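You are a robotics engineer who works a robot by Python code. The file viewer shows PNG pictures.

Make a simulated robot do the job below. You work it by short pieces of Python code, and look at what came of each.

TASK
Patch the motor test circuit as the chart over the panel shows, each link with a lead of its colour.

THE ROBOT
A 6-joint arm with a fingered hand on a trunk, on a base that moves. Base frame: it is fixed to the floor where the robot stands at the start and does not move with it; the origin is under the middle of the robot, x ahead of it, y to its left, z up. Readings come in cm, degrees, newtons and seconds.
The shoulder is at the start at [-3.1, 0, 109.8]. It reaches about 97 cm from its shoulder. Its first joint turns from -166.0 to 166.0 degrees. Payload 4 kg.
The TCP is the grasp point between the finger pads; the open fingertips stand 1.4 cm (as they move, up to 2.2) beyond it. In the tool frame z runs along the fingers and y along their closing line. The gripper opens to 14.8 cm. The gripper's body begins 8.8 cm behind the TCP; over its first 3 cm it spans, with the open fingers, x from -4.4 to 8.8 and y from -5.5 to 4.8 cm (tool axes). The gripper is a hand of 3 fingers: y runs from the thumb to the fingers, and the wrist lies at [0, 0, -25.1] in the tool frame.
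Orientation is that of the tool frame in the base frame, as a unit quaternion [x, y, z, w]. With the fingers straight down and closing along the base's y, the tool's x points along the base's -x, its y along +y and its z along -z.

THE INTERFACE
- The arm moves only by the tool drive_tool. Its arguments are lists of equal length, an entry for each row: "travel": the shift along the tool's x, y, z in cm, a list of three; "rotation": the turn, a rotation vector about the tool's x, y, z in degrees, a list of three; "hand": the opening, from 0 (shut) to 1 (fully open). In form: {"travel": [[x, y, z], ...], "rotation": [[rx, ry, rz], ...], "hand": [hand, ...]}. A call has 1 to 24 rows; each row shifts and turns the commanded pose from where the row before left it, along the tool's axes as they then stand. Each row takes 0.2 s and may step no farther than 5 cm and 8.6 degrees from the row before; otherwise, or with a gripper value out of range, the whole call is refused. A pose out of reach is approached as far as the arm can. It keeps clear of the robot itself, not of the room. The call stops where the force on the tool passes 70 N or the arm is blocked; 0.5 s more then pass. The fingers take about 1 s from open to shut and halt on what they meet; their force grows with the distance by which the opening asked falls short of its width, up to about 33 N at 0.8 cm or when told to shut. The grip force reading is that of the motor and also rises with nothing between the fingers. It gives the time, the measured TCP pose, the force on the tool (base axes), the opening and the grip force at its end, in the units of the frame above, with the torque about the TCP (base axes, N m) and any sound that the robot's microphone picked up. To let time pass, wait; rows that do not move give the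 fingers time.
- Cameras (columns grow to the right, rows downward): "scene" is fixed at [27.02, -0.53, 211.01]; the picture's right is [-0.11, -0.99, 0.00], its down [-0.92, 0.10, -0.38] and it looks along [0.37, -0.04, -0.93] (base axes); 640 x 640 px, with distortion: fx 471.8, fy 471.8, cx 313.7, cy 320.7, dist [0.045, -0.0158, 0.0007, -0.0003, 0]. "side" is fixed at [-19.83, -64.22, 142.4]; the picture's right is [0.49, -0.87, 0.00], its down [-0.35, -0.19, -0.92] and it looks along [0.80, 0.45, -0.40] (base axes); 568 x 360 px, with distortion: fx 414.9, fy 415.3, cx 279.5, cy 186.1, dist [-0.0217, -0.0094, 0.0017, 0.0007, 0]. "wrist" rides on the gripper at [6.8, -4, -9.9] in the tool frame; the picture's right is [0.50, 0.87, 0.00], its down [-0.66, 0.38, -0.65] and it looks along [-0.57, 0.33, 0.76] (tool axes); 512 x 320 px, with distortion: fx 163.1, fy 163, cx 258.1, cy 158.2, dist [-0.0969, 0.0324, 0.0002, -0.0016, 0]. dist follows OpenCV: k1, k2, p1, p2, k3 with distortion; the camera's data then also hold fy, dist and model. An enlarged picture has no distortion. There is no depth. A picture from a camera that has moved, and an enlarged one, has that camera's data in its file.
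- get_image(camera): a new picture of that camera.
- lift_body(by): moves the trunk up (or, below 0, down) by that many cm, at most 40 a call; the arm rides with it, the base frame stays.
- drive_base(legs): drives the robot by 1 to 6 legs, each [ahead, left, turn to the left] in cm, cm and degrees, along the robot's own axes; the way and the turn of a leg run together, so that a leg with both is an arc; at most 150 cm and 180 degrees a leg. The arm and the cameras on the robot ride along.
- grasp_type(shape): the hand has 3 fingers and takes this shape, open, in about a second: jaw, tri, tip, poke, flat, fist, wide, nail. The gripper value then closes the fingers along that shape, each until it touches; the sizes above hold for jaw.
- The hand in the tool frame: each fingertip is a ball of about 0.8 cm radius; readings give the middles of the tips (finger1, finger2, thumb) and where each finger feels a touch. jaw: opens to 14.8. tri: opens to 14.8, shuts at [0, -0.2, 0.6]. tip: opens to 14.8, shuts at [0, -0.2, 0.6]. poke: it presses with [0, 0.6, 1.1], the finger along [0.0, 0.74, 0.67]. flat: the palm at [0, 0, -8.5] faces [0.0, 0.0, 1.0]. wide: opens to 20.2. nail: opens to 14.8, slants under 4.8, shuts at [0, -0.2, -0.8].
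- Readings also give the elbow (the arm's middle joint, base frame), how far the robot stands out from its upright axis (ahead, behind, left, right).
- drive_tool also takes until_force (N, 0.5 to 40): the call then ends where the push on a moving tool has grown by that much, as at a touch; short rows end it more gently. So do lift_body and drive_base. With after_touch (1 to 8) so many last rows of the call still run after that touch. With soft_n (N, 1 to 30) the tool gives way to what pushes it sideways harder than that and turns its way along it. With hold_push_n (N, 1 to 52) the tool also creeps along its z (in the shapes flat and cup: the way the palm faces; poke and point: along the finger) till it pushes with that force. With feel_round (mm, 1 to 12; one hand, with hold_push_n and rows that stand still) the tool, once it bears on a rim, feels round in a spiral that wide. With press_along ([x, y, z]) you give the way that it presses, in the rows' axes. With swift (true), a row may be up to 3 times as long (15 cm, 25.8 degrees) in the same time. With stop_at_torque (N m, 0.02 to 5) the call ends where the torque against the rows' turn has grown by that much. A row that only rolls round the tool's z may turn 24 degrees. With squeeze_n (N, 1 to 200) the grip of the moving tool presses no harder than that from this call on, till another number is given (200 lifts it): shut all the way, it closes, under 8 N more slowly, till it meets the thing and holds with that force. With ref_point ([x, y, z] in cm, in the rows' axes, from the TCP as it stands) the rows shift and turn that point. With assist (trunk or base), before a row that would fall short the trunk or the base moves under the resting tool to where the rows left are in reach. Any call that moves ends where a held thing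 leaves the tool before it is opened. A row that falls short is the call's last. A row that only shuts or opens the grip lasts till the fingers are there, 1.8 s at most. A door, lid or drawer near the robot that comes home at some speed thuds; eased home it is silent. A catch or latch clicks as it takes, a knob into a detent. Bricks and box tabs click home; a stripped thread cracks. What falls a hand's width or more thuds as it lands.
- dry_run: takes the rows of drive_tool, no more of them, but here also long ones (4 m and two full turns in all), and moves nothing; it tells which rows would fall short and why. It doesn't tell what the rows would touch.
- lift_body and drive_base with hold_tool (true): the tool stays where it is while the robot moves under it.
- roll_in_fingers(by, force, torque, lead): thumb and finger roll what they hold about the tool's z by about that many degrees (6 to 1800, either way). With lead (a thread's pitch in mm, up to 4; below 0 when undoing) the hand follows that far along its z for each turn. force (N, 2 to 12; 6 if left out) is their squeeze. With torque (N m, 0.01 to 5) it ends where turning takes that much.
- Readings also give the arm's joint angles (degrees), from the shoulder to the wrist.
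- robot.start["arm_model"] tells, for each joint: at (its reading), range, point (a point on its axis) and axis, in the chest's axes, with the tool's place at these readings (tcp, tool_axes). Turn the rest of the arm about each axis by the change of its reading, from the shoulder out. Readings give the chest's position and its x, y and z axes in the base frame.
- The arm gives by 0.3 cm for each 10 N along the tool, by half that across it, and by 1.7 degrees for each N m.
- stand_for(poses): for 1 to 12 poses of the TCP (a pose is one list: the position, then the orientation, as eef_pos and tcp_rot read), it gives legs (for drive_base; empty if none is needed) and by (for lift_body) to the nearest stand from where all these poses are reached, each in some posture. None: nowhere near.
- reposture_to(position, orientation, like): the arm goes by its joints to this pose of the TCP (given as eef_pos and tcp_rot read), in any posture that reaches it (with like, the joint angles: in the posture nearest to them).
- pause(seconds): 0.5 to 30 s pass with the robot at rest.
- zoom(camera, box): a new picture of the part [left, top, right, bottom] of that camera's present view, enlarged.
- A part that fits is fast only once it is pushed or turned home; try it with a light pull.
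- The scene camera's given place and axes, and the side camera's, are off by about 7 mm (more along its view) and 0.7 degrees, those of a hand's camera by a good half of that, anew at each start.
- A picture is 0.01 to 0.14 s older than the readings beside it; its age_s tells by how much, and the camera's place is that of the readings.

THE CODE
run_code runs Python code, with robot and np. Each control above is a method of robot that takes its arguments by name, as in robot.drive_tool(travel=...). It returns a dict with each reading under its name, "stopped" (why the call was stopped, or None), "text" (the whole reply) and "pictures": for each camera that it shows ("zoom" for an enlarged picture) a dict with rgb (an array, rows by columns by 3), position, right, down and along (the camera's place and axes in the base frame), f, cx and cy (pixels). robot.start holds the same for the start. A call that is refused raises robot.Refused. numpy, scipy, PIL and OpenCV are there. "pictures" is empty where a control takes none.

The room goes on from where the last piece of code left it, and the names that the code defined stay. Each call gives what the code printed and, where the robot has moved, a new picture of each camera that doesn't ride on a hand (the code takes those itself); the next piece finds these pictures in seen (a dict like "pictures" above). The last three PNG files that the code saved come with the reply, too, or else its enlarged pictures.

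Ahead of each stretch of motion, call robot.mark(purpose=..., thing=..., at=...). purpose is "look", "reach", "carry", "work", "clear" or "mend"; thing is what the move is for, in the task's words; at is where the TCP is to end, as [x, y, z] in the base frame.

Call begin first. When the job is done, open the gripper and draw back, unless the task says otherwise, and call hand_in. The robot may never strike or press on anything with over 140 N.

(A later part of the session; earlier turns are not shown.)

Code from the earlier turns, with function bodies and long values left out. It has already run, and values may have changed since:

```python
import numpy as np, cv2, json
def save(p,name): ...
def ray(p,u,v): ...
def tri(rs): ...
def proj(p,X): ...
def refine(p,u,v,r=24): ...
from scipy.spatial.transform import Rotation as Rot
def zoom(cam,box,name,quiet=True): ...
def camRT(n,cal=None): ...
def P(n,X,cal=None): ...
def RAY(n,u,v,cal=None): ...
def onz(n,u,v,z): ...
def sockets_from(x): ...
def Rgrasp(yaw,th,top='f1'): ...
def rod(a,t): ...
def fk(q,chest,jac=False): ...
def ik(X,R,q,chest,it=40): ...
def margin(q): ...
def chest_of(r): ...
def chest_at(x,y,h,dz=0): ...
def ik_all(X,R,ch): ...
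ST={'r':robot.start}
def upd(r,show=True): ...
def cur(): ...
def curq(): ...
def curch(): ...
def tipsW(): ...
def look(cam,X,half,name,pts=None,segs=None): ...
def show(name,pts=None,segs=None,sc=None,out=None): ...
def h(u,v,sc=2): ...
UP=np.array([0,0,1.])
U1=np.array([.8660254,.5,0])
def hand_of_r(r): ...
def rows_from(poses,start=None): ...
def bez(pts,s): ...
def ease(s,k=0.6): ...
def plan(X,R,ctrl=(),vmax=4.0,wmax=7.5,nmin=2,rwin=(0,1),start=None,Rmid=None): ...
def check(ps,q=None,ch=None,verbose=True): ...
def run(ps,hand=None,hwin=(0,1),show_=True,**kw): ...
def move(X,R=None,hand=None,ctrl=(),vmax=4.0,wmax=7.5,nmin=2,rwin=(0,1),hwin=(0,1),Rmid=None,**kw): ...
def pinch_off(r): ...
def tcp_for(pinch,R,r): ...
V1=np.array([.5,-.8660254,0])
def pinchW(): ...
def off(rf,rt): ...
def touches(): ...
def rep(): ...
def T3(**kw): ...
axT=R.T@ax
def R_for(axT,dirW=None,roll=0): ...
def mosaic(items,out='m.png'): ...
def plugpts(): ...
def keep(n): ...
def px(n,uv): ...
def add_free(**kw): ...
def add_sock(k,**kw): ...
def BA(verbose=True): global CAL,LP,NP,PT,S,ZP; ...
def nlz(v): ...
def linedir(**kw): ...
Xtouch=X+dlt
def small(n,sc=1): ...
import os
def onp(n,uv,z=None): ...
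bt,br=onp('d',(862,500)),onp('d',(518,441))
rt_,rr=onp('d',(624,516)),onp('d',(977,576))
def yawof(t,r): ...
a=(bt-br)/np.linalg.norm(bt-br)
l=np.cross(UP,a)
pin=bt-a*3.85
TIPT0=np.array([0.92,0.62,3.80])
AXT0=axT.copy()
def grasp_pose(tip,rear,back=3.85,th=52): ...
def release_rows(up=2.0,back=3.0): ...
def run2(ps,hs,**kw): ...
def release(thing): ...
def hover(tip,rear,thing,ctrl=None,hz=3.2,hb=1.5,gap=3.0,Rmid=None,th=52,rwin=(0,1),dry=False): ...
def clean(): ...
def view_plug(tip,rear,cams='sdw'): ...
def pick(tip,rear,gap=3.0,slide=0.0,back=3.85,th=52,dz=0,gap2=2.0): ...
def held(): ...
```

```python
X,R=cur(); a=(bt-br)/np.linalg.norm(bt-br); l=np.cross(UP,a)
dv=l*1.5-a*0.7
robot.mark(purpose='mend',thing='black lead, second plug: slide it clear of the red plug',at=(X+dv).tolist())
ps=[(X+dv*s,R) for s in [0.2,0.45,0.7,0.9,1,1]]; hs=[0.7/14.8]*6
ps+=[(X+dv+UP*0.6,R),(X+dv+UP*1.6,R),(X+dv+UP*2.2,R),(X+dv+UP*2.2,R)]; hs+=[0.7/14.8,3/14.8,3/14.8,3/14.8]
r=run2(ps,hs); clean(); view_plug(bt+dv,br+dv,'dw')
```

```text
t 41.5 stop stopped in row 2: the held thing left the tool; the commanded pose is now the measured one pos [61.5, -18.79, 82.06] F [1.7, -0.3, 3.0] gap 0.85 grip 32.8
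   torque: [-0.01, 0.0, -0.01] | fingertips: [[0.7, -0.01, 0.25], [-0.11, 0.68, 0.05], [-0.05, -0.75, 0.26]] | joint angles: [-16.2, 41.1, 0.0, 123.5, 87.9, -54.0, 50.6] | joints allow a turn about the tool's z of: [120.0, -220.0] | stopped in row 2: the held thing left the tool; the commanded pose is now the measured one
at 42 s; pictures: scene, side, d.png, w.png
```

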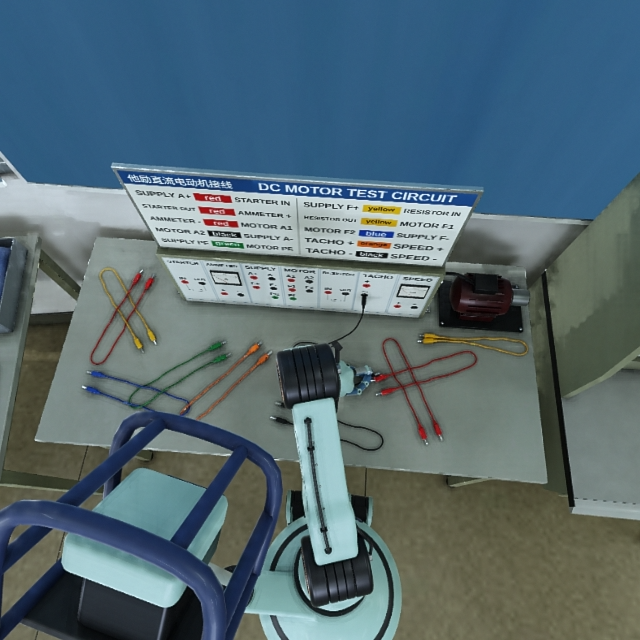

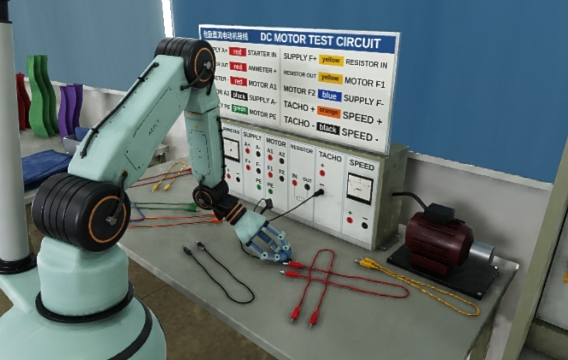

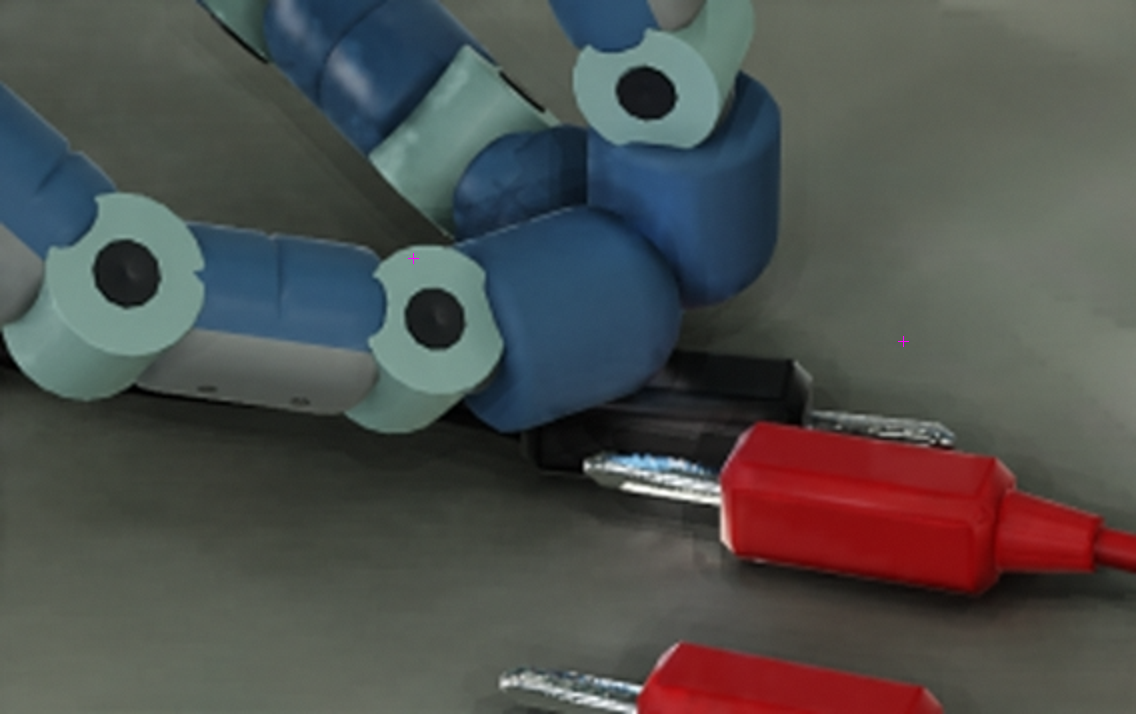

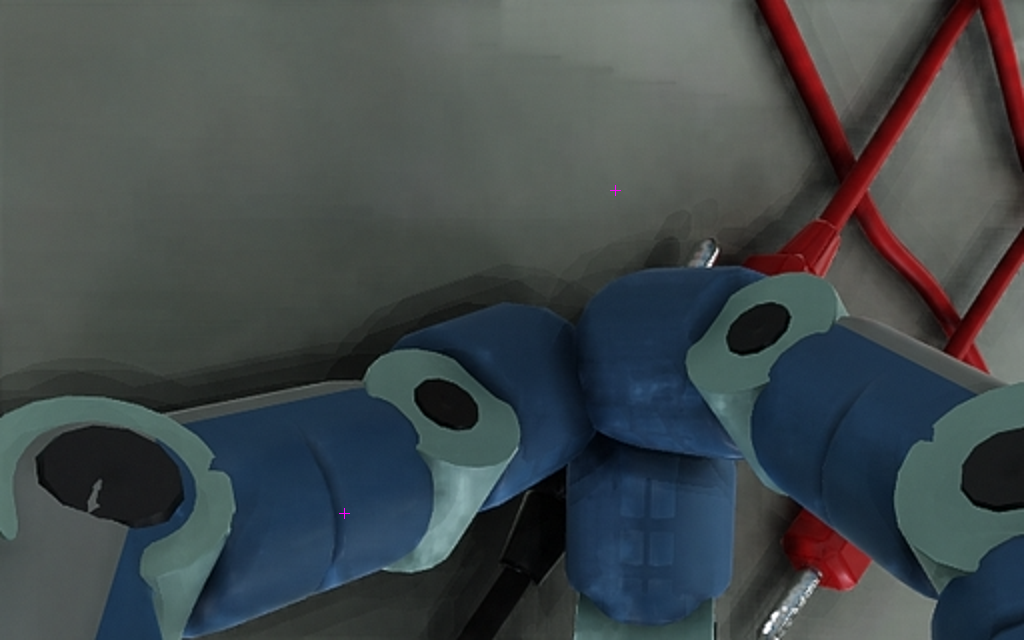

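```python
bt=onp('d',(955,436)); br=onp('w',(517,568)); rt_=onp('d',(584,466)); print(bt,br,np.linalg.norm(bt-br),yawof(bt,br))
Xg,Rg,a=grasp_pose(bt,br,back=3.6); l=np.cross(UP,a); print((rt_-Xg)@a,(rt_-Xg)@l)
X,R=cur()
A=np.r_[Xg[:2],83.1]
ps=[(X+UP*0.6,R),((X+A)/2+UP*0.5,R),(A,R)]
r=run2(ps,[1.0/14.8]*3)
X,R=cur()
r=run2([(X-UP*0.2*i,R) for i in range(1,7)],[1.0/14.8]*6,until_force=2.5); rep()
X,R=cur(); dv=l*1.7-a*0.6
r=run2([(X+dv*s-UP*0.05,R) for s in [0.2,0.45,0.7,0.9,1,1]],[1.0/14.8]*6); rep()
clean(); view_plug(bt+dv,br+dv,'dw')
```

```text
[ 62.10712969 -23.05192566  80.72509026] [ 60.18614001 -17.855166    80.72509026] 5.5404433351262945 -69.71309463037038
-0.21661005112642948 -1.2006169493714753
t 43.2 stop None pos [60.91, -19.72, 83.02] F [-0.4, 0.4, -1.1] gap 1.09 grip 0.0
   torque: [0.04, 0.0, 0.02] | fingertips: [[1.15, 0.63, 0.61], [-1.68, 0.67, 0.87], [-0.02, -1.26, 0.66]] | joint angles: [-14.9, 39.1, 0.0, 125.3, 86.7, -53.5, 50.5] | joints allow a turn about the tool's z of: [120.0, -220.0]
t 44.9 stop stopped in row 4: the force on the tool changed by as much as was asked; the commanded pose now lies on the row's line, as far along as the tool got pos [60.91, -19.73, 82.46] F [-0.4, 0.0, 2.2] gap 0.99 grip 0.3
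   torque: [0.03, -0.01, 0.01] | fingertips: [[1.15, 0.63, 0.61], [-1.07, 0.65, 0.57], [-0.02, -1.26, 0.66]] | touch: [-, [-1.12, -0.07, 0.9], [-0.53, -1.0, 0.8]] | joint angles: [-15.0, 39.8, 0.0, 125.2, 86.2, -53.6, 51.4] | joints allow a turn about the tool's z of: [120.0, -220.0] | stopped in row 4: the force on the tool changed by as much as was asked; the commanded pose now lies on the row's line, as far along as the tool got
tipsW [[61.22, -20.98, 83.12], [59.85, -20.05, 81.64], [61.99, -19.62, 81.54]]
touchW [None, [60.43, -19.93, 81.12], [61.5, -19.64, 81.21]]
t 46.4 stop None pos [62.14, -18.52, 82.42] F [0.5, -0.8, 1.0] gap 1.06 grip 0.0
   torque: [0.0, -0.02, -0.03] | fingertips: [[1.15, 0.63, 0.61], [-1.07, 0.65, 0.57], [0.03, -1.38, 0.57]] | touch: [-, [-1.17, 0.1, 0.93], [-0.61, -0.96, 0.86]] | joint angles: [-16.4, 40.5, 0.0, 122.5, 89.2, -54.0, 48.7] | joints allow a turn about the tool's z of: [120.0, -220.0]
tipsW [[62.46, -19.77, 83.08], [61.08, -18.84, 81.6], [63.32, -18.29, 81.54]]
touchW [None, [61.51, -18.81, 81.09], [62.66, -18.46, 81.09]]
at 46 s; pictures: scene, side, d.png, w.png
```

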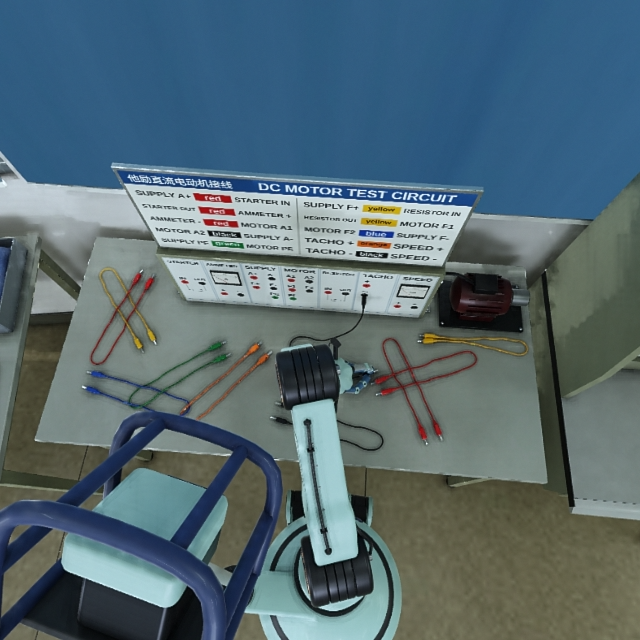

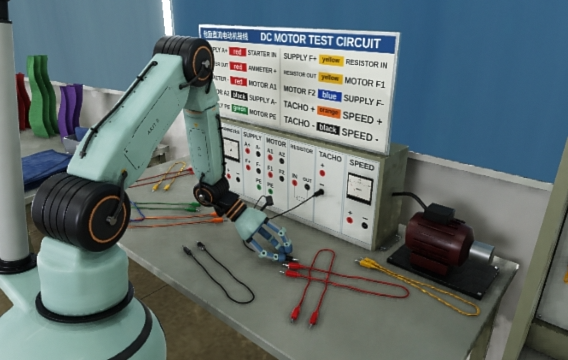

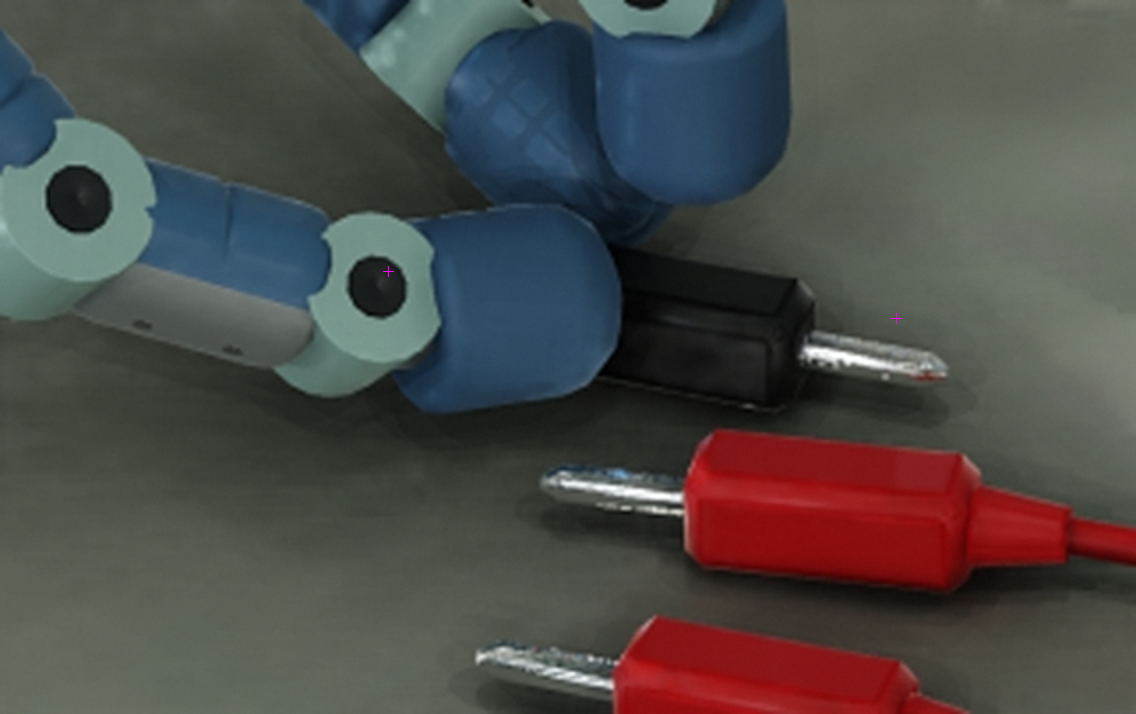

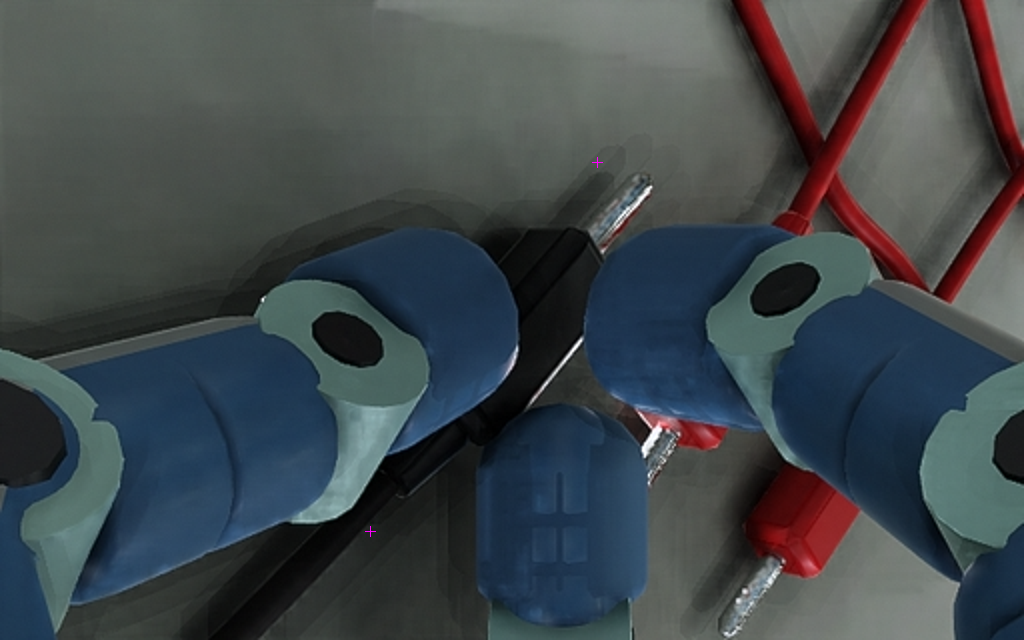

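```python
bt,e=T3(d=(948,371),w=(649,178)); br=onp('w',(393,482)); rt_=onp('d',(541,484)); print(bt,e,br,np.linalg.norm(bt-br),yawof(bt,br)); bt[2]=ZP
Xg,Rg,a=grasp_pose(bt,br); l=np.cross(UP,a); print((rt_-Xg)@a,(rt_-Xg)@l, Xg-cur()[0])
robot.mark(purpose='reach',thing='black lead, second plug',at=Xg.tolist())
X,R=cur()
r=run2([(X+UP*0.2,R),(X+UP*0.3,R)],[2.7/14.8]*2)
pick(bt,br,gap=2.7)
clean(); view_plug(bt,br,'dw')
```

```text
[ 62.88834517 -22.77774274  80.66325962] [np.float64(0.06271349213403188), np.float64(0.0627134921340383)] [ 61.87518077 -17.23968697  80.72509026] 5.630309662513387 -79.63262207548154
0.4908455594083028 -3.4534864898672137 [ 0.05802217 -0.48441555 -0.74      ]
t 47.0 stop None pos [62.18, -18.56, 82.76] F [-0.5, 0.7, -0.3] gap 2.82 grip 0.0
   torque: [0.0, 0.0, 0.0] | fingertips: [[1.79, 0.99, 0.67], [-1.99, 1.14, 0.59], [0.07, -2.18, 0.62]] | joint angles: [-16.5, 40.1, 0.0, 122.6, 89.4, -53.9, 48.4] | joints allow a turn about the tool's z of: [120.0, -220.0]
t 49.4 stop None pos [62.12, -19.11, 81.75] F [0.0, 0.2, 3.6] gap 1.98 grip 32.8
   mean force: [-0.17, 0.63, 3.41] | torque: [-0.05, -0.02, -0.02] | fingertips: [[0.06, 0.1, -0.21], [-0.97, 0.68, 0.2], [-0.04, -1.22, 0.34]] | touch: [[-0.11, -0.02, 0.5], [-0.69, 0.27, 0.28], [-0.27, -0.85, 0.25]] | joint angles: [-15.9, 42.0, 0.0, 120.8, 90.7, -54.4, 49.3] | joints allow a turn about the tool's z of: [120.0, -220.0]
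tipsW [[62.05, -19.02, 81.96], [61.04, -19.16, 81.23], [63.12, -18.8, 81.04]]
touchW [[62.14, -19.44, 81.36], [61.54, -19.15, 81.21], [62.68, -18.8, 81.08]]
err [ 0.09 -0.1   0.07]
at 49 s; pictures: scene, side, d.png, w.png
```

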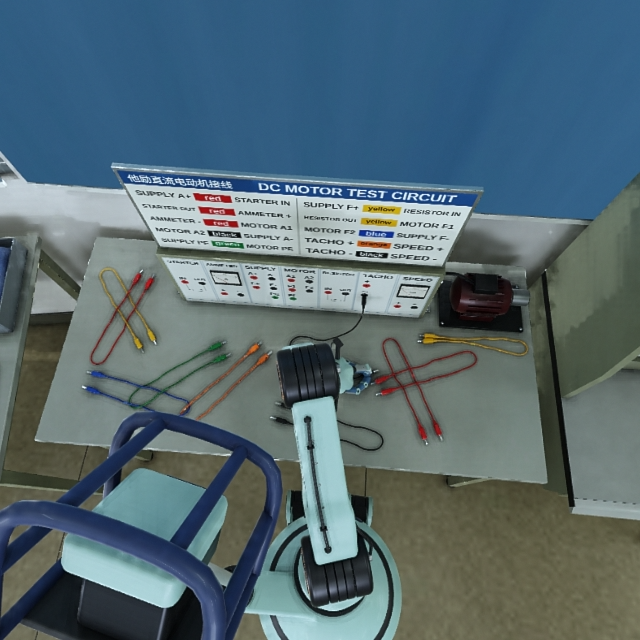

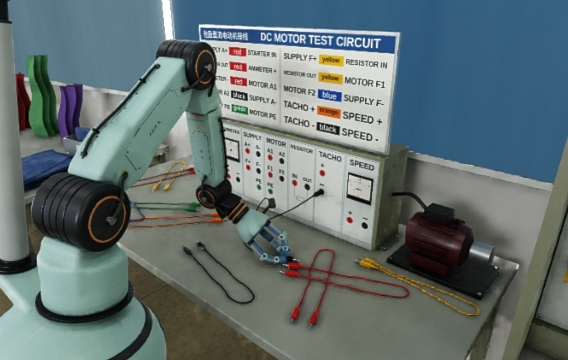

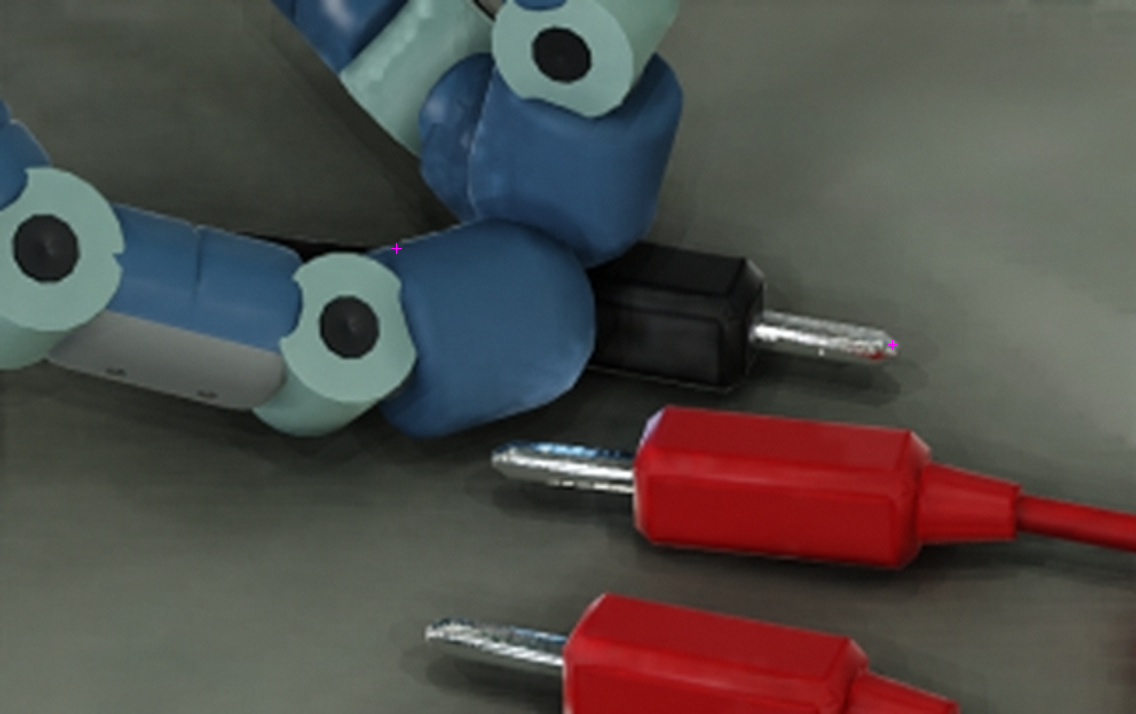

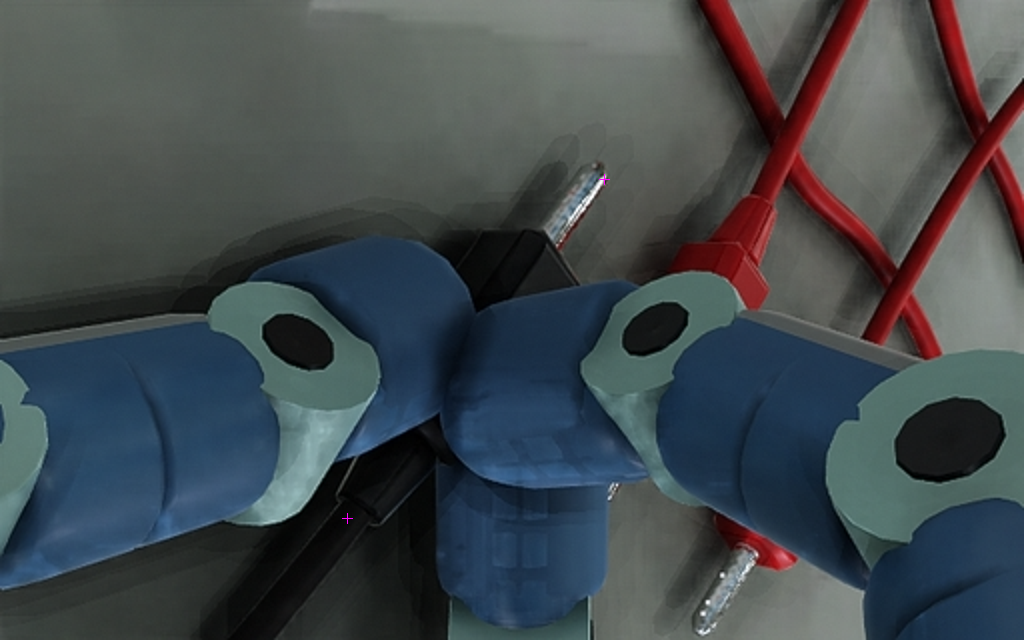

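```python
X,R=cur()
r=run2([(X+UP*0.25,R),(X+UP*0.42,R),(X+UP*0.42,R)],[2.2/14.8]*3); rep()
X,R=cur()
r=run2([(np.r_[X[:2],z],R) for z in [82.05,81.9,81.78,81.68,81.62,81.6,81.6]],[0]*7,squeeze_n=3); rep()
X,R=cur()
r=run2([(X,R)]*3,[0]*3,squeeze_n=16); rep()
clean(); view_plug(bt,br,'d')
```

```text
t 50.5 stop None pos [62.43, -19.06, 82.1] F [-0.3, 0.1, 0.7] gap 2.16 grip 0.1
   torque: [-0.02, -0.01, 0.0] | fingertips: [[0.27, 0.08, -0.26], [-1.1, 0.86, 0.27], [-0.08, -1.39, 0.3]] | touch: [-, [-0.77, 0.33, 0.32], [-0.29, -0.85, 0.19]] | joint angles: [-15.9, 41.6, 0.0, 120.8, 91.0, -54.2, 48.7] | joints allow a turn about the tool's z of: [120.0, -220.0]
tipsW [[62.49, -19.01, 82.48], [61.14, -19.19, 81.52], [63.54, -18.62, 81.31]]
touchW [None, [61.76, -19.13, 81.51], [62.97, -18.69, 81.45]]
t 52.0 stop None pos [62.32, -18.93, 81.69] F [0.1, 0.2, 5.5] gap 1.36 grip 2.8
   torque: [-0.01, -0.05, 0.04] | fingertips: [[0.55, 0.19, 0.49], [-1.24, 0.79, 0.5], [-0.07, -1.49, 0.4]] | touch: [[0.09, 0.24, 1.2], [-0.87, 0.19, 0.52], [-0.39, -1.39, 1.25]] | joint angles: [-16.0, 42.1, 0.0, 120.7, 90.7, -54.4, 49.4] | joints allow a turn about the tool's z of: [120.0, -220.0]
tipsW [[62.56, -19.64, 81.84], [61.04, -19.14, 80.84], [63.53, -18.53, 80.81]]
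touchW [[62.36, -20.01, 81.11], [61.74, -19.05, 80.85], [63.39, -19.1, 80.11]]
t 53.0 stop None pos [62.29, -18.98, 81.7] F [0.6, -1.6, 5.4] gap 1.35 grip 15.1
   mean force: [0.49, -0.66, 5.46] | torque: [-0.16, -0.06, -0.02] | fingertips: [[0.43, 0.14, 0.4], [-1.15, 0.73, 0.4], [-0.03, -1.18, 0.47]] | touch: [[0.23, 0.13, 1.31], [-0.82, 0.18, 0.37], [-0.24, -0.94, 0.44]] | joint angles: [-16.0, 42.2, 0.0, 120.6, 90.8, -54.6, 49.3] | joints allow a turn about the tool's z of: [120.0, -220.0]
tipsW [[62.49, -19.54, 81.81], [61.09, -19.13, 80.95], [63.28, -18.8, 80.93]]
touchW [[62.51, -20.16, 81.11], [61.72, -19.0, 80.98], [62.96, -18.79, 80.9]]
at 53 s; pictures: scene, side, d.png
```

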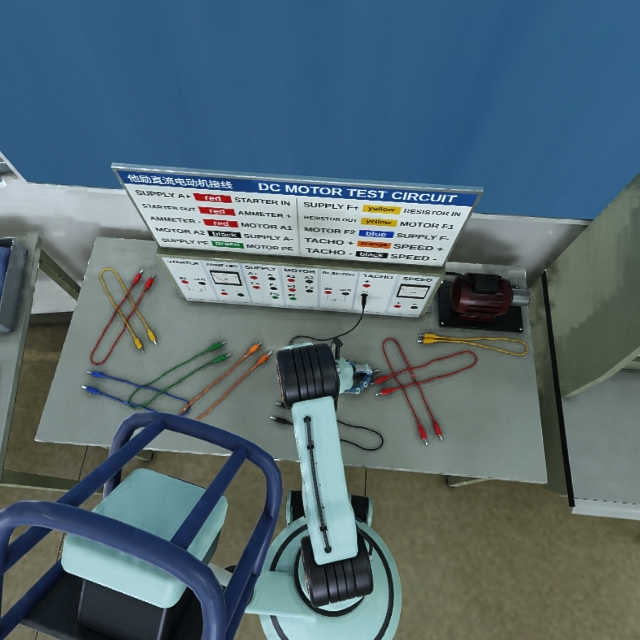

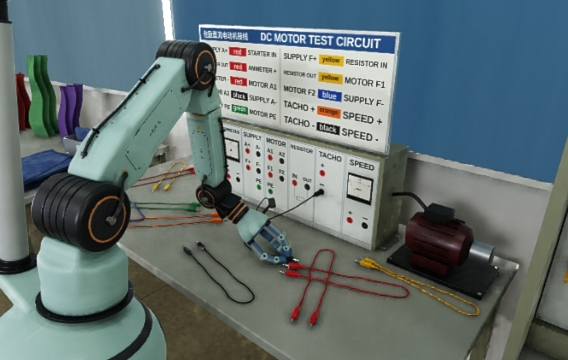

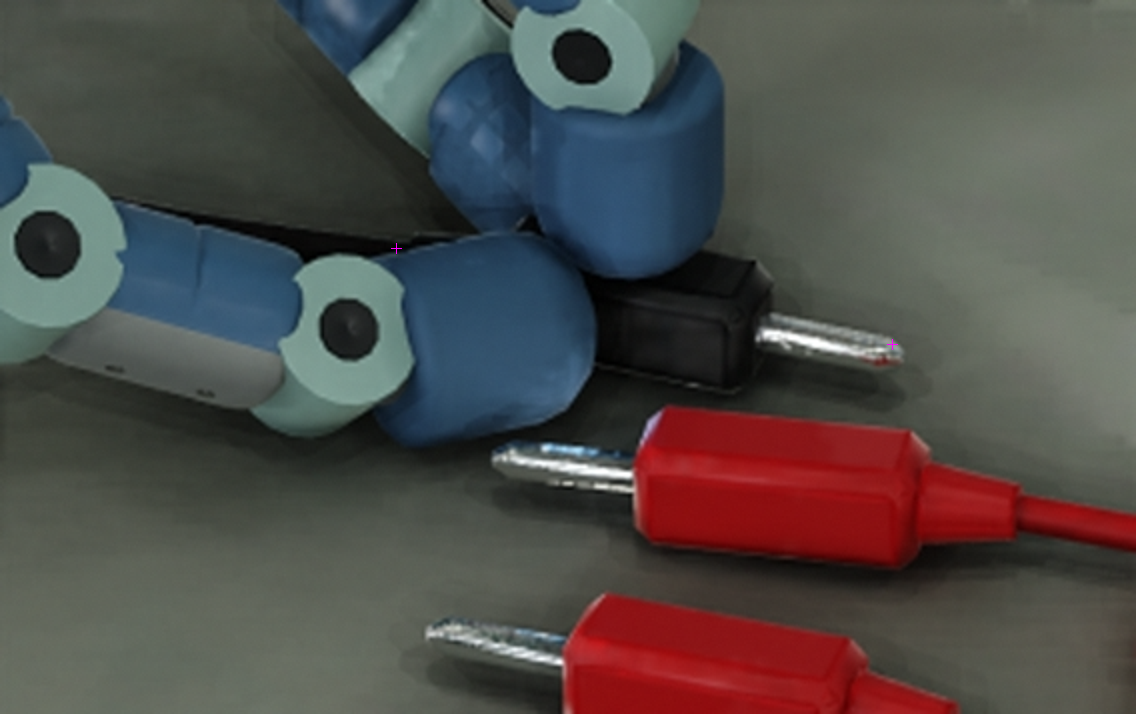

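```python
sk='SP-'
robot.mark(purpose='carry',thing='black lead, second plug to SPEED -',at=(S[sk]-NP*2.2+UP).tolist())
X,R=cur()
r=run2([(X+UP*d,R) for d in [0.4,1.0,1.9,2.8,3.4]],[0]*5); rep()
tipT,axT=TIPT0.copy(),AXT0.copy()
def view_hand(cams='sdw',sock=None,half=5):
    pts=plugpts(); c=pts[1]
    if sock: pts=pts[:2]+[S[sock]]; c=pts[0]
    if 's' in cams: look('scene',c,half,'s',pts)
    if 'd' in cams: look('side',c,half,'d',pts)
    if 'w' in cams: look('wrist',c,half,'w',pts)
clean(); view_hand()
```

```text
t 54.4 stop None pos [62.24, -19.12, 85.04] F [0.5, 0.0, 0.1] gap 1.4 grip 11.5
   torque: [0.0, 0.01, -0.01] | fingertips: [[0.05, 0.0, 0.29], [-1.15, 0.73, 0.4], [-0.01, -1.41, 0.44]] | touch: [[-0.39, -0.11, 0.76], [-0.85, 0.16, 0.4], [-0.3, -0.89, 0.4]] | joint angles: [-15.9, 37.0, 0.0, 122.4, 93.2, -54.3, 44.9] | joints allow a turn about the tool's z of: [120.0, -210.0]
tipsW [[62.31, -19.37, 84.9], [61.04, -19.27, 84.3], [63.42, -18.81, 84.21]]
touchW [[62.21, -19.49, 84.26], [61.67, -19.13, 84.28], [62.83, -18.89, 84.24]]
at 54 s; pictures: scene, side, s.png, d.png, w.png
```

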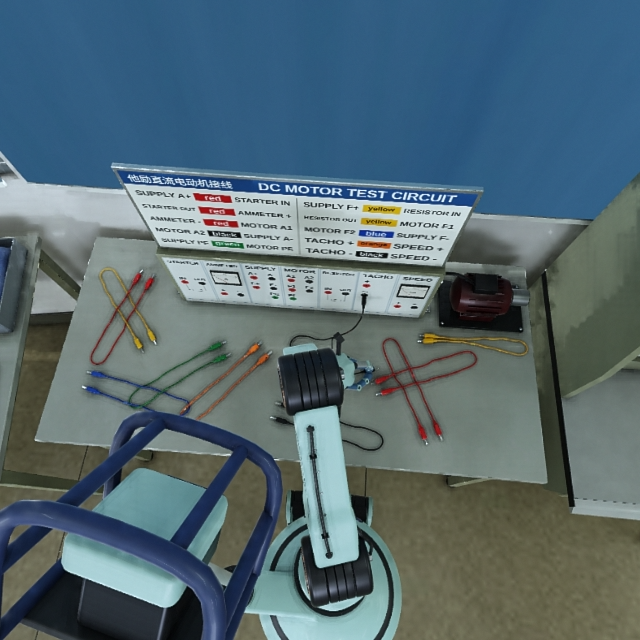

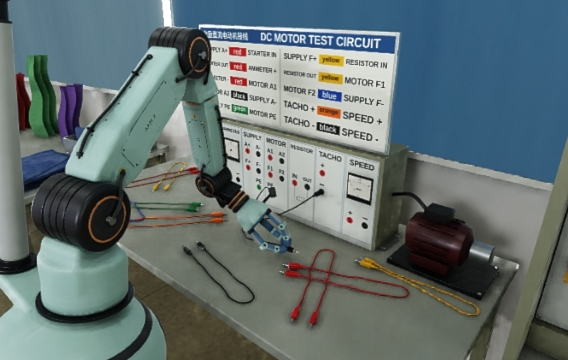

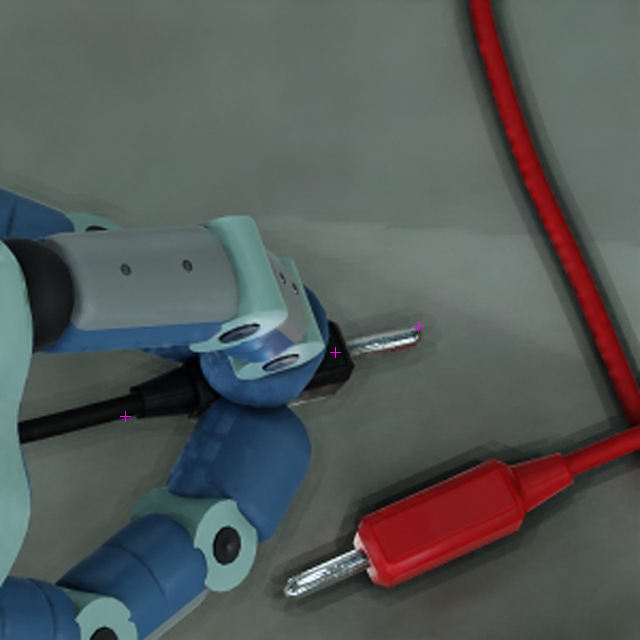

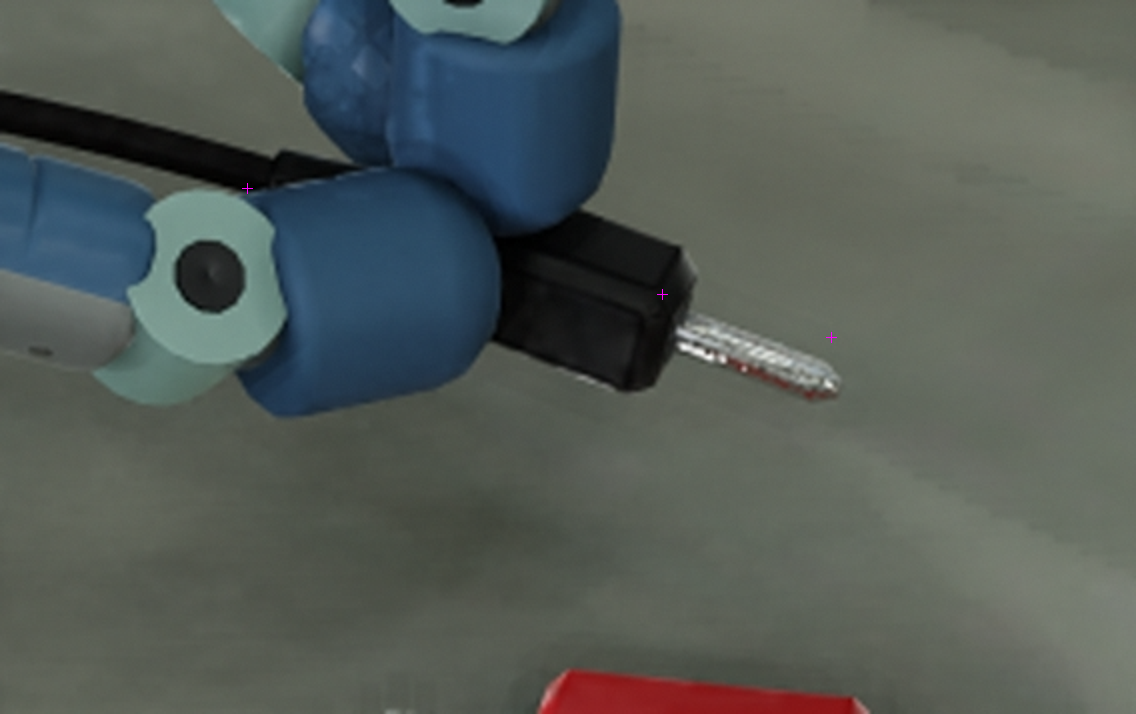

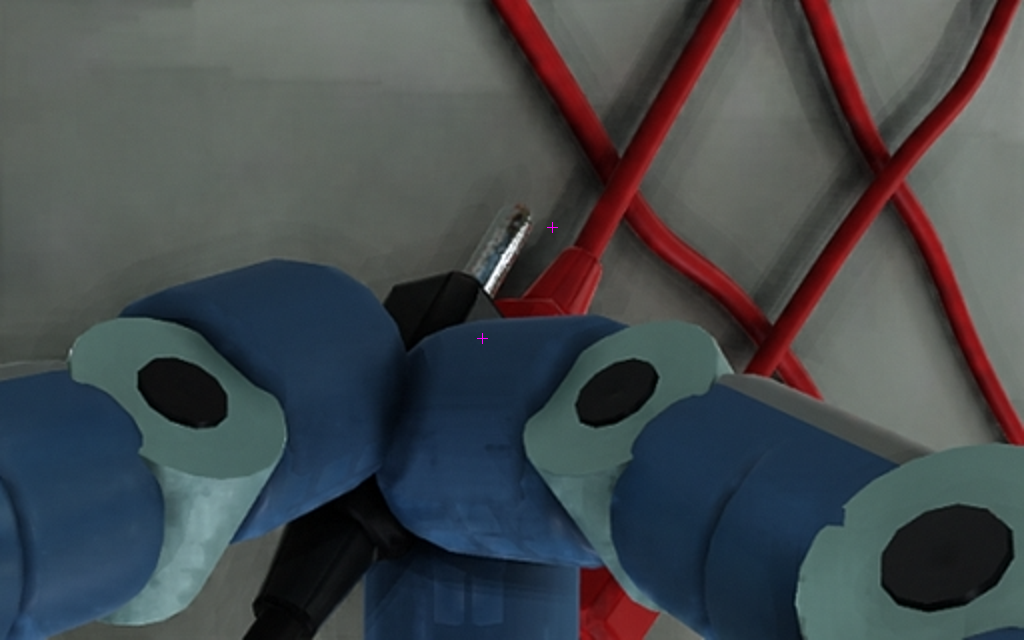

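```python
def set_inhand(tip_obs,rear_obs):
    global tipT,axT
    X,R=cur(); t_,e1=T3(**tip_obs); r_,e2=T3(**rear_obs)
    ax=t_-r_; L=np.linalg.norm(ax); ax/=L
    tipT=R.T@(t_-X); axT=R.T@ax
    print('len',L.round(2),'res',np.round(e1,2),np.round(e2,2),'tipT',tipT.round(2),'axT',axT.round(3),'tilt',np.degrees(np.arctan2(axT@U1,axT[2])).round(1),'side',np.degrees(np.arcsin(axT@V1)).round(1))
def carry(sk,ctrl=None,dist=1.3,Rmid=None,rwin=(0,1),roll=0,dry=False):
    Ri=R_for(axT,roll=roll); Xp=S[sk]-NP*dist-Ri@tipT; X,R=cur()
    if ctrl is None: ctrl=[np.r_[X[:2],max(X[2]+4,Xp[2])],Xp-NP*5+UP*1]
    elif callable(ctrl): ctrl=ctrl(X,Xp)
    ps=plan(Xp,Ri,ctrl,vmax=3.6,wmax=7.2,nmin=4,Rmid=Rmid,rwin=rwin); ps.append(ps[-1])
    ok=check(ps)
    if dry: return ps
    if not ok: raise Exception('infeasible')
    r=run(ps); return r
set_inhand(dict(s=(421,336),d=(840,391),w=(524,208)),dict(s=(134,404),w=(277,614)))
carry(sk); clean(); view_hand(sock=sk)
```

```text
len 5.48 res [0.07 0.06 0.12] [0.09 0.09] tipT [0.63 0.43 4.26] axT [0.404 0.241 0.883] tilt 28.0 side -0.4
plan: n 14 err 0.0 margin 11 maxstep 14 min|J6| 51 q [ 27.  39. 119. -33. -52.  73.]
t 57.6 stop None pos [72.93, -33.73, 88.27] F [-0.7, 0.5, -0.6] gap 1.34 grip 11.4
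   torque: [-0.02, -0.02, 0.05] | fingertips: [[0.05, 0.0, 0.29], [-1.12, 0.59, 0.42], [-0.01, -1.41, 0.44]] | touch: [[-0.37, -0.19, 0.47], [-0.89, 0.21, 0.35], [-0.33, -0.81, 0.42]] | joint angles: [27.2, 39.0, 0.0, 119.2, -33.3, -52.1, 72.7] | joints allow a turn about the tool's z of: [100.0, -240.0]
at 58 s; pictures: scene, side, s.png, d.png, w.png
```

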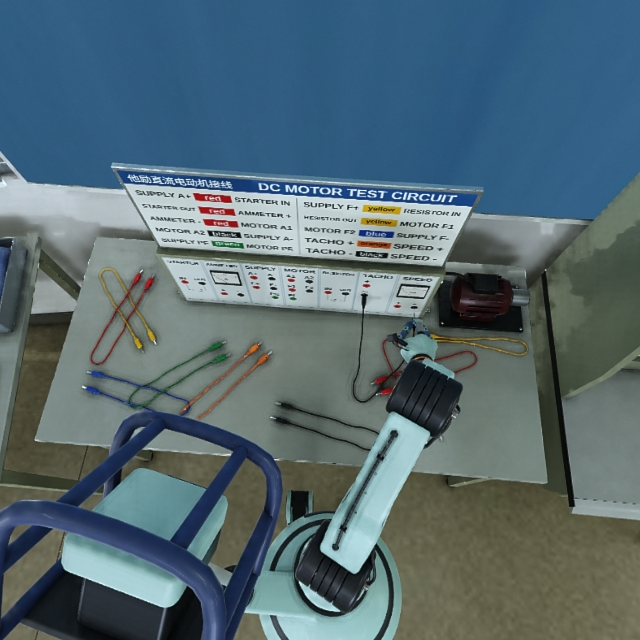

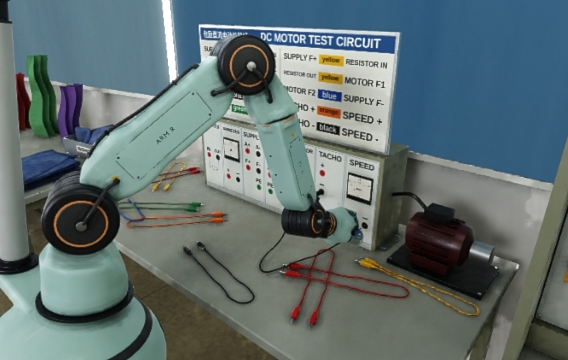

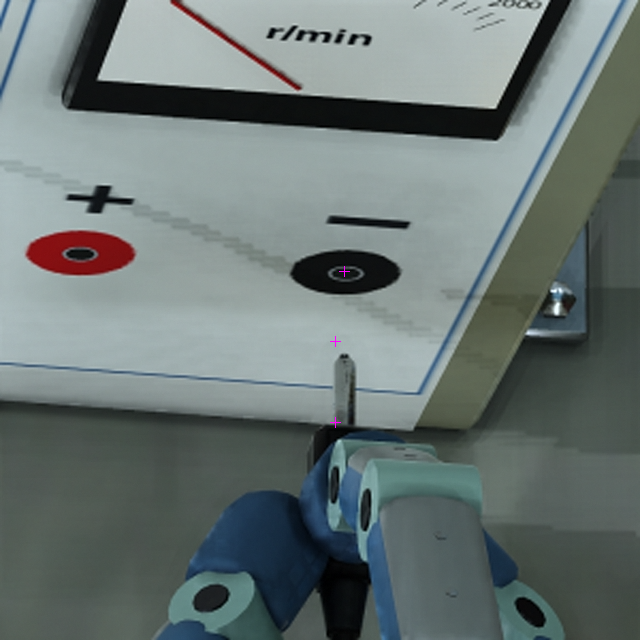

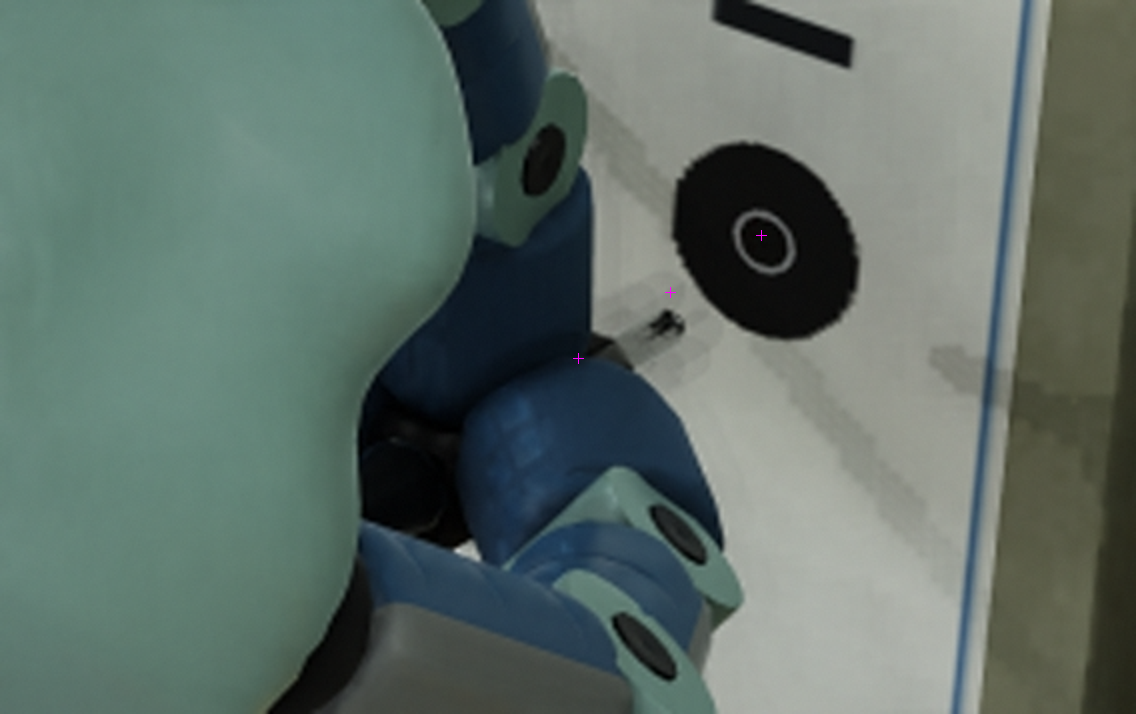

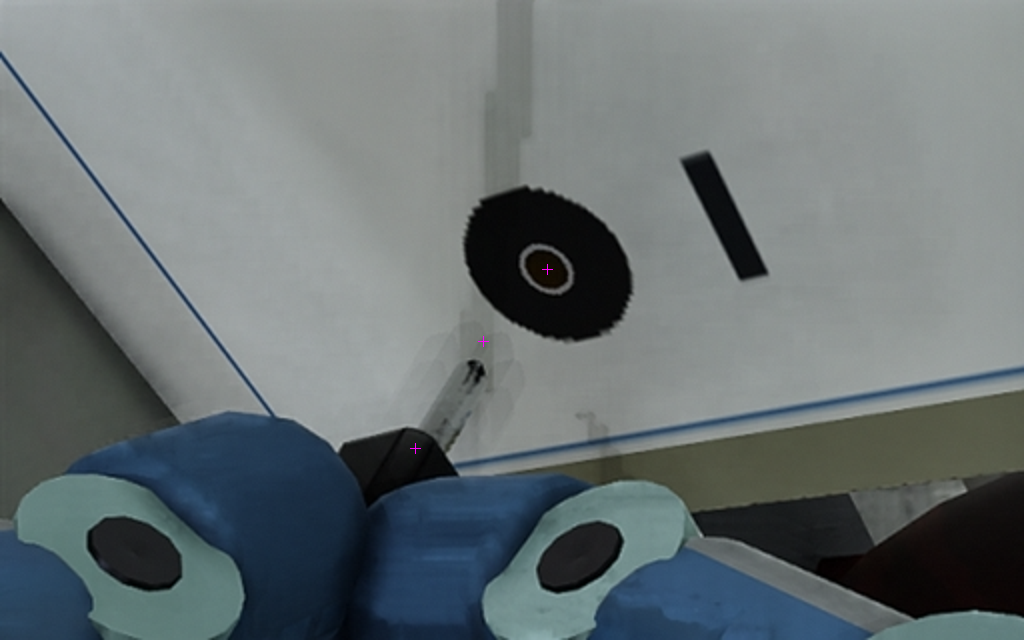

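```python
DONE={'T-':'black'}
def measure(sk,tip_obs,sock_obs=None,base_obs=None):
    t_,e1=T3(**tip_obs)
    if sock_obs and len(sock_obs)>1: s_,e2=T3(**sock_obs)
    else: s_,e2=S[sk],[0]
    d=None
    if base_obs:
        d=linedir(**{n:(tip_obs[n],base_obs[n]) for n in base_obs})
    print('tip-sock',nlz(t_-s_).round(2),'res',np.round(e1,2),np.round(e2,2),'sock dev',nlz(s_-S[sk]).round(2),'dir(l,z)',None if d is None else np.degrees(np.arcsin(nlz(d)[1:])).round(1))
    return t_,s_,d
def insert(sk,t_,s_,d=None,thing='plug',fix=5.0):
    global Xtouch
    X,R=cur(); R2=R
    if d is not None and np.degrees(np.arccos(np.clip(d@NP,-1,1)))>fix:
        v=np.cross(d,NP); R2=Rot.from_rotvec(v/np.linalg.norm(v)*np.arccos(d@NP)).as_matrix()@R
    tT=R.T@(t_-X); Xtouch=s_-R2@tT; dist=(s_-t_)@NP
    robot.mark(purpose='work',thing=thing+' into '+NAMES[sk],at=(Xtouch+NP*1.7).tolist())
    ps=plan(Xtouch-NP*min(dist,0.7),R2,vmax=0.6,wmax=4,nmin=2)+[(Xtouch+NP*x,R2) for x in [-0.35,-0.05,0.2,0.45,0.7]]
    r=run(ps,until_force=5); dep=nlz(cur()[0]-Xtouch); print('depth',dep.round(2),'F',nlz(np.array(r['contact_force'])).round(1))
    if r['stopped'] and dep[0]<0.45: return False
    return seat(sk,thing)
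def seat(sk,thing):
    X,R=cur(); dep=nlz(X-Xtouch)[0]
    r=run([(X+NP*x,R) for x in np.arange(0.25,2.65-dep,0.25)],until_force=12); dep=nlz(cur()[0]-Xtouch); F=nlz(np.array(r['contact_force']))
    print('depth',dep.round(2),'F',F.round(1))
    if 'snap' not in r['text']: return False
    X,R=cur()
    r=run([(X-NP*x,R) for x in [0.1,0.2,0.3,0.4,0.5]],until_force=float(max(2.5,2.5-F[0]))); print('pull depth',nlz(cur()[0]-Xtouch).round(2),'F',nlz(np.array(r['contact_force'])).round(1))
    DONE[sk]=thing; return True
NAMES={'ST_IN':'STARTER IN','ST_OUT':'STARTER OUT','AM+':'AMMETER +','AM-':'AMMETER -','SA+':'SUPPLY A+','SA-':'SUPPLY A-','SF+':'SUPPLY F+','SF-':'SUPPLY F-','SPE':'SUPPLY PE','MA1':'MOTOR A1','MA2':'MOTOR A2','MF1':'MOTOR F1','MF2':'MOTOR F2','MPE':'MOTOR PE','R_IN':'RESISTOR IN','R_OUT':'RESISTOR OUT','T+':'TACHO +','T-':'TACHO -','SP+':'SPEED +','SP-':'SPEED -'}
add_sock('SP-',w=(547,269)); add_free(s=(344,354),d=(678,318),w=(479,363))
t_,s_,d=measure(sk,dict(s=(344,354),d=(678,318),w=(479,363)),dict(s=(345,273),d=(765,242),w=(547,269)),dict(s=(343,635),w=(430,437),d=(618,355)))
print(insert(sk,t_,s_,d,'black plug'))
clean(); look('scene',(PT['Oa_tip']+PT['Gb_tip'])/2+[-8,8,0],22,'s',[PT[k] for k in ['Oa_tip','Ob_tip','Ga_tip','Gb_tip']]);
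```

```text
tip-sock [-1.52 -0.   -0.15] res [0.03 0.02 0.04] [0.02 0.02 0.03] sock dev [ 0.01 -0.02 -0.05] dir(l,z) [-1.4 -1.6]
t 59.5 stop None pos [75.01, -34.24, 88.42] F [-2.0, 0.5, 0.5] gap 1.35 grip 16.0
   torque: [0.0, 0.0, -0.03] | fingertips: [[0.05, 0.0, 0.29], [-1.12, 0.59, 0.42], [0.05, -1.26, 0.45]] | touch: [[-0.43, -0.29, 0.46], [-0.81, 0.24, 0.37], [-0.2, -0.95, 0.4]] | joint angles: [25.9, 39.7, 0.0, 115.7, -33.0, -49.4, 74.2] | joints allow a turn about the tool's z of: [90.0, -240.0]
depth [ 0.62 -0.1   0.  ] F [-2.1  0.1  0.5]
t 61.2 stop stopped in row 6: the force on the tool changed by as much as was asked; the commanded pose now lies on the row's line, as far along as the tool got pos [75.62, -34.46, 88.35] F [-4.5, -0.1, -0.2] gap 1.46 grip 16.4
   torque: [-0.02, 0.01, 0.02] | fingertips: [[-0.09, -0.09, 0.28], [-1.08, 0.57, 0.34], [0.02, -1.33, 0.33]] | touch: [[-0.32, -0.36, 0.56], [-0.8, 0.13, 0.43], [-0.27, -0.89, 0.34]] | joint angles: [25.6, 40.1, 0.0, 114.3, -33.3, -48.3, 74.8] | joints allow a turn about the tool's z of: [90.0, -240.0] | stopped in row 6: the force on the tool changed by as much as was asked; the commanded pose now lies on the row's line, as far along as the tool got
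depth [ 1.26 -0.2  -0.07] F [-4.4 -1.  -0.2]
False
at 61 s; pictures: scene, side, s.png
```

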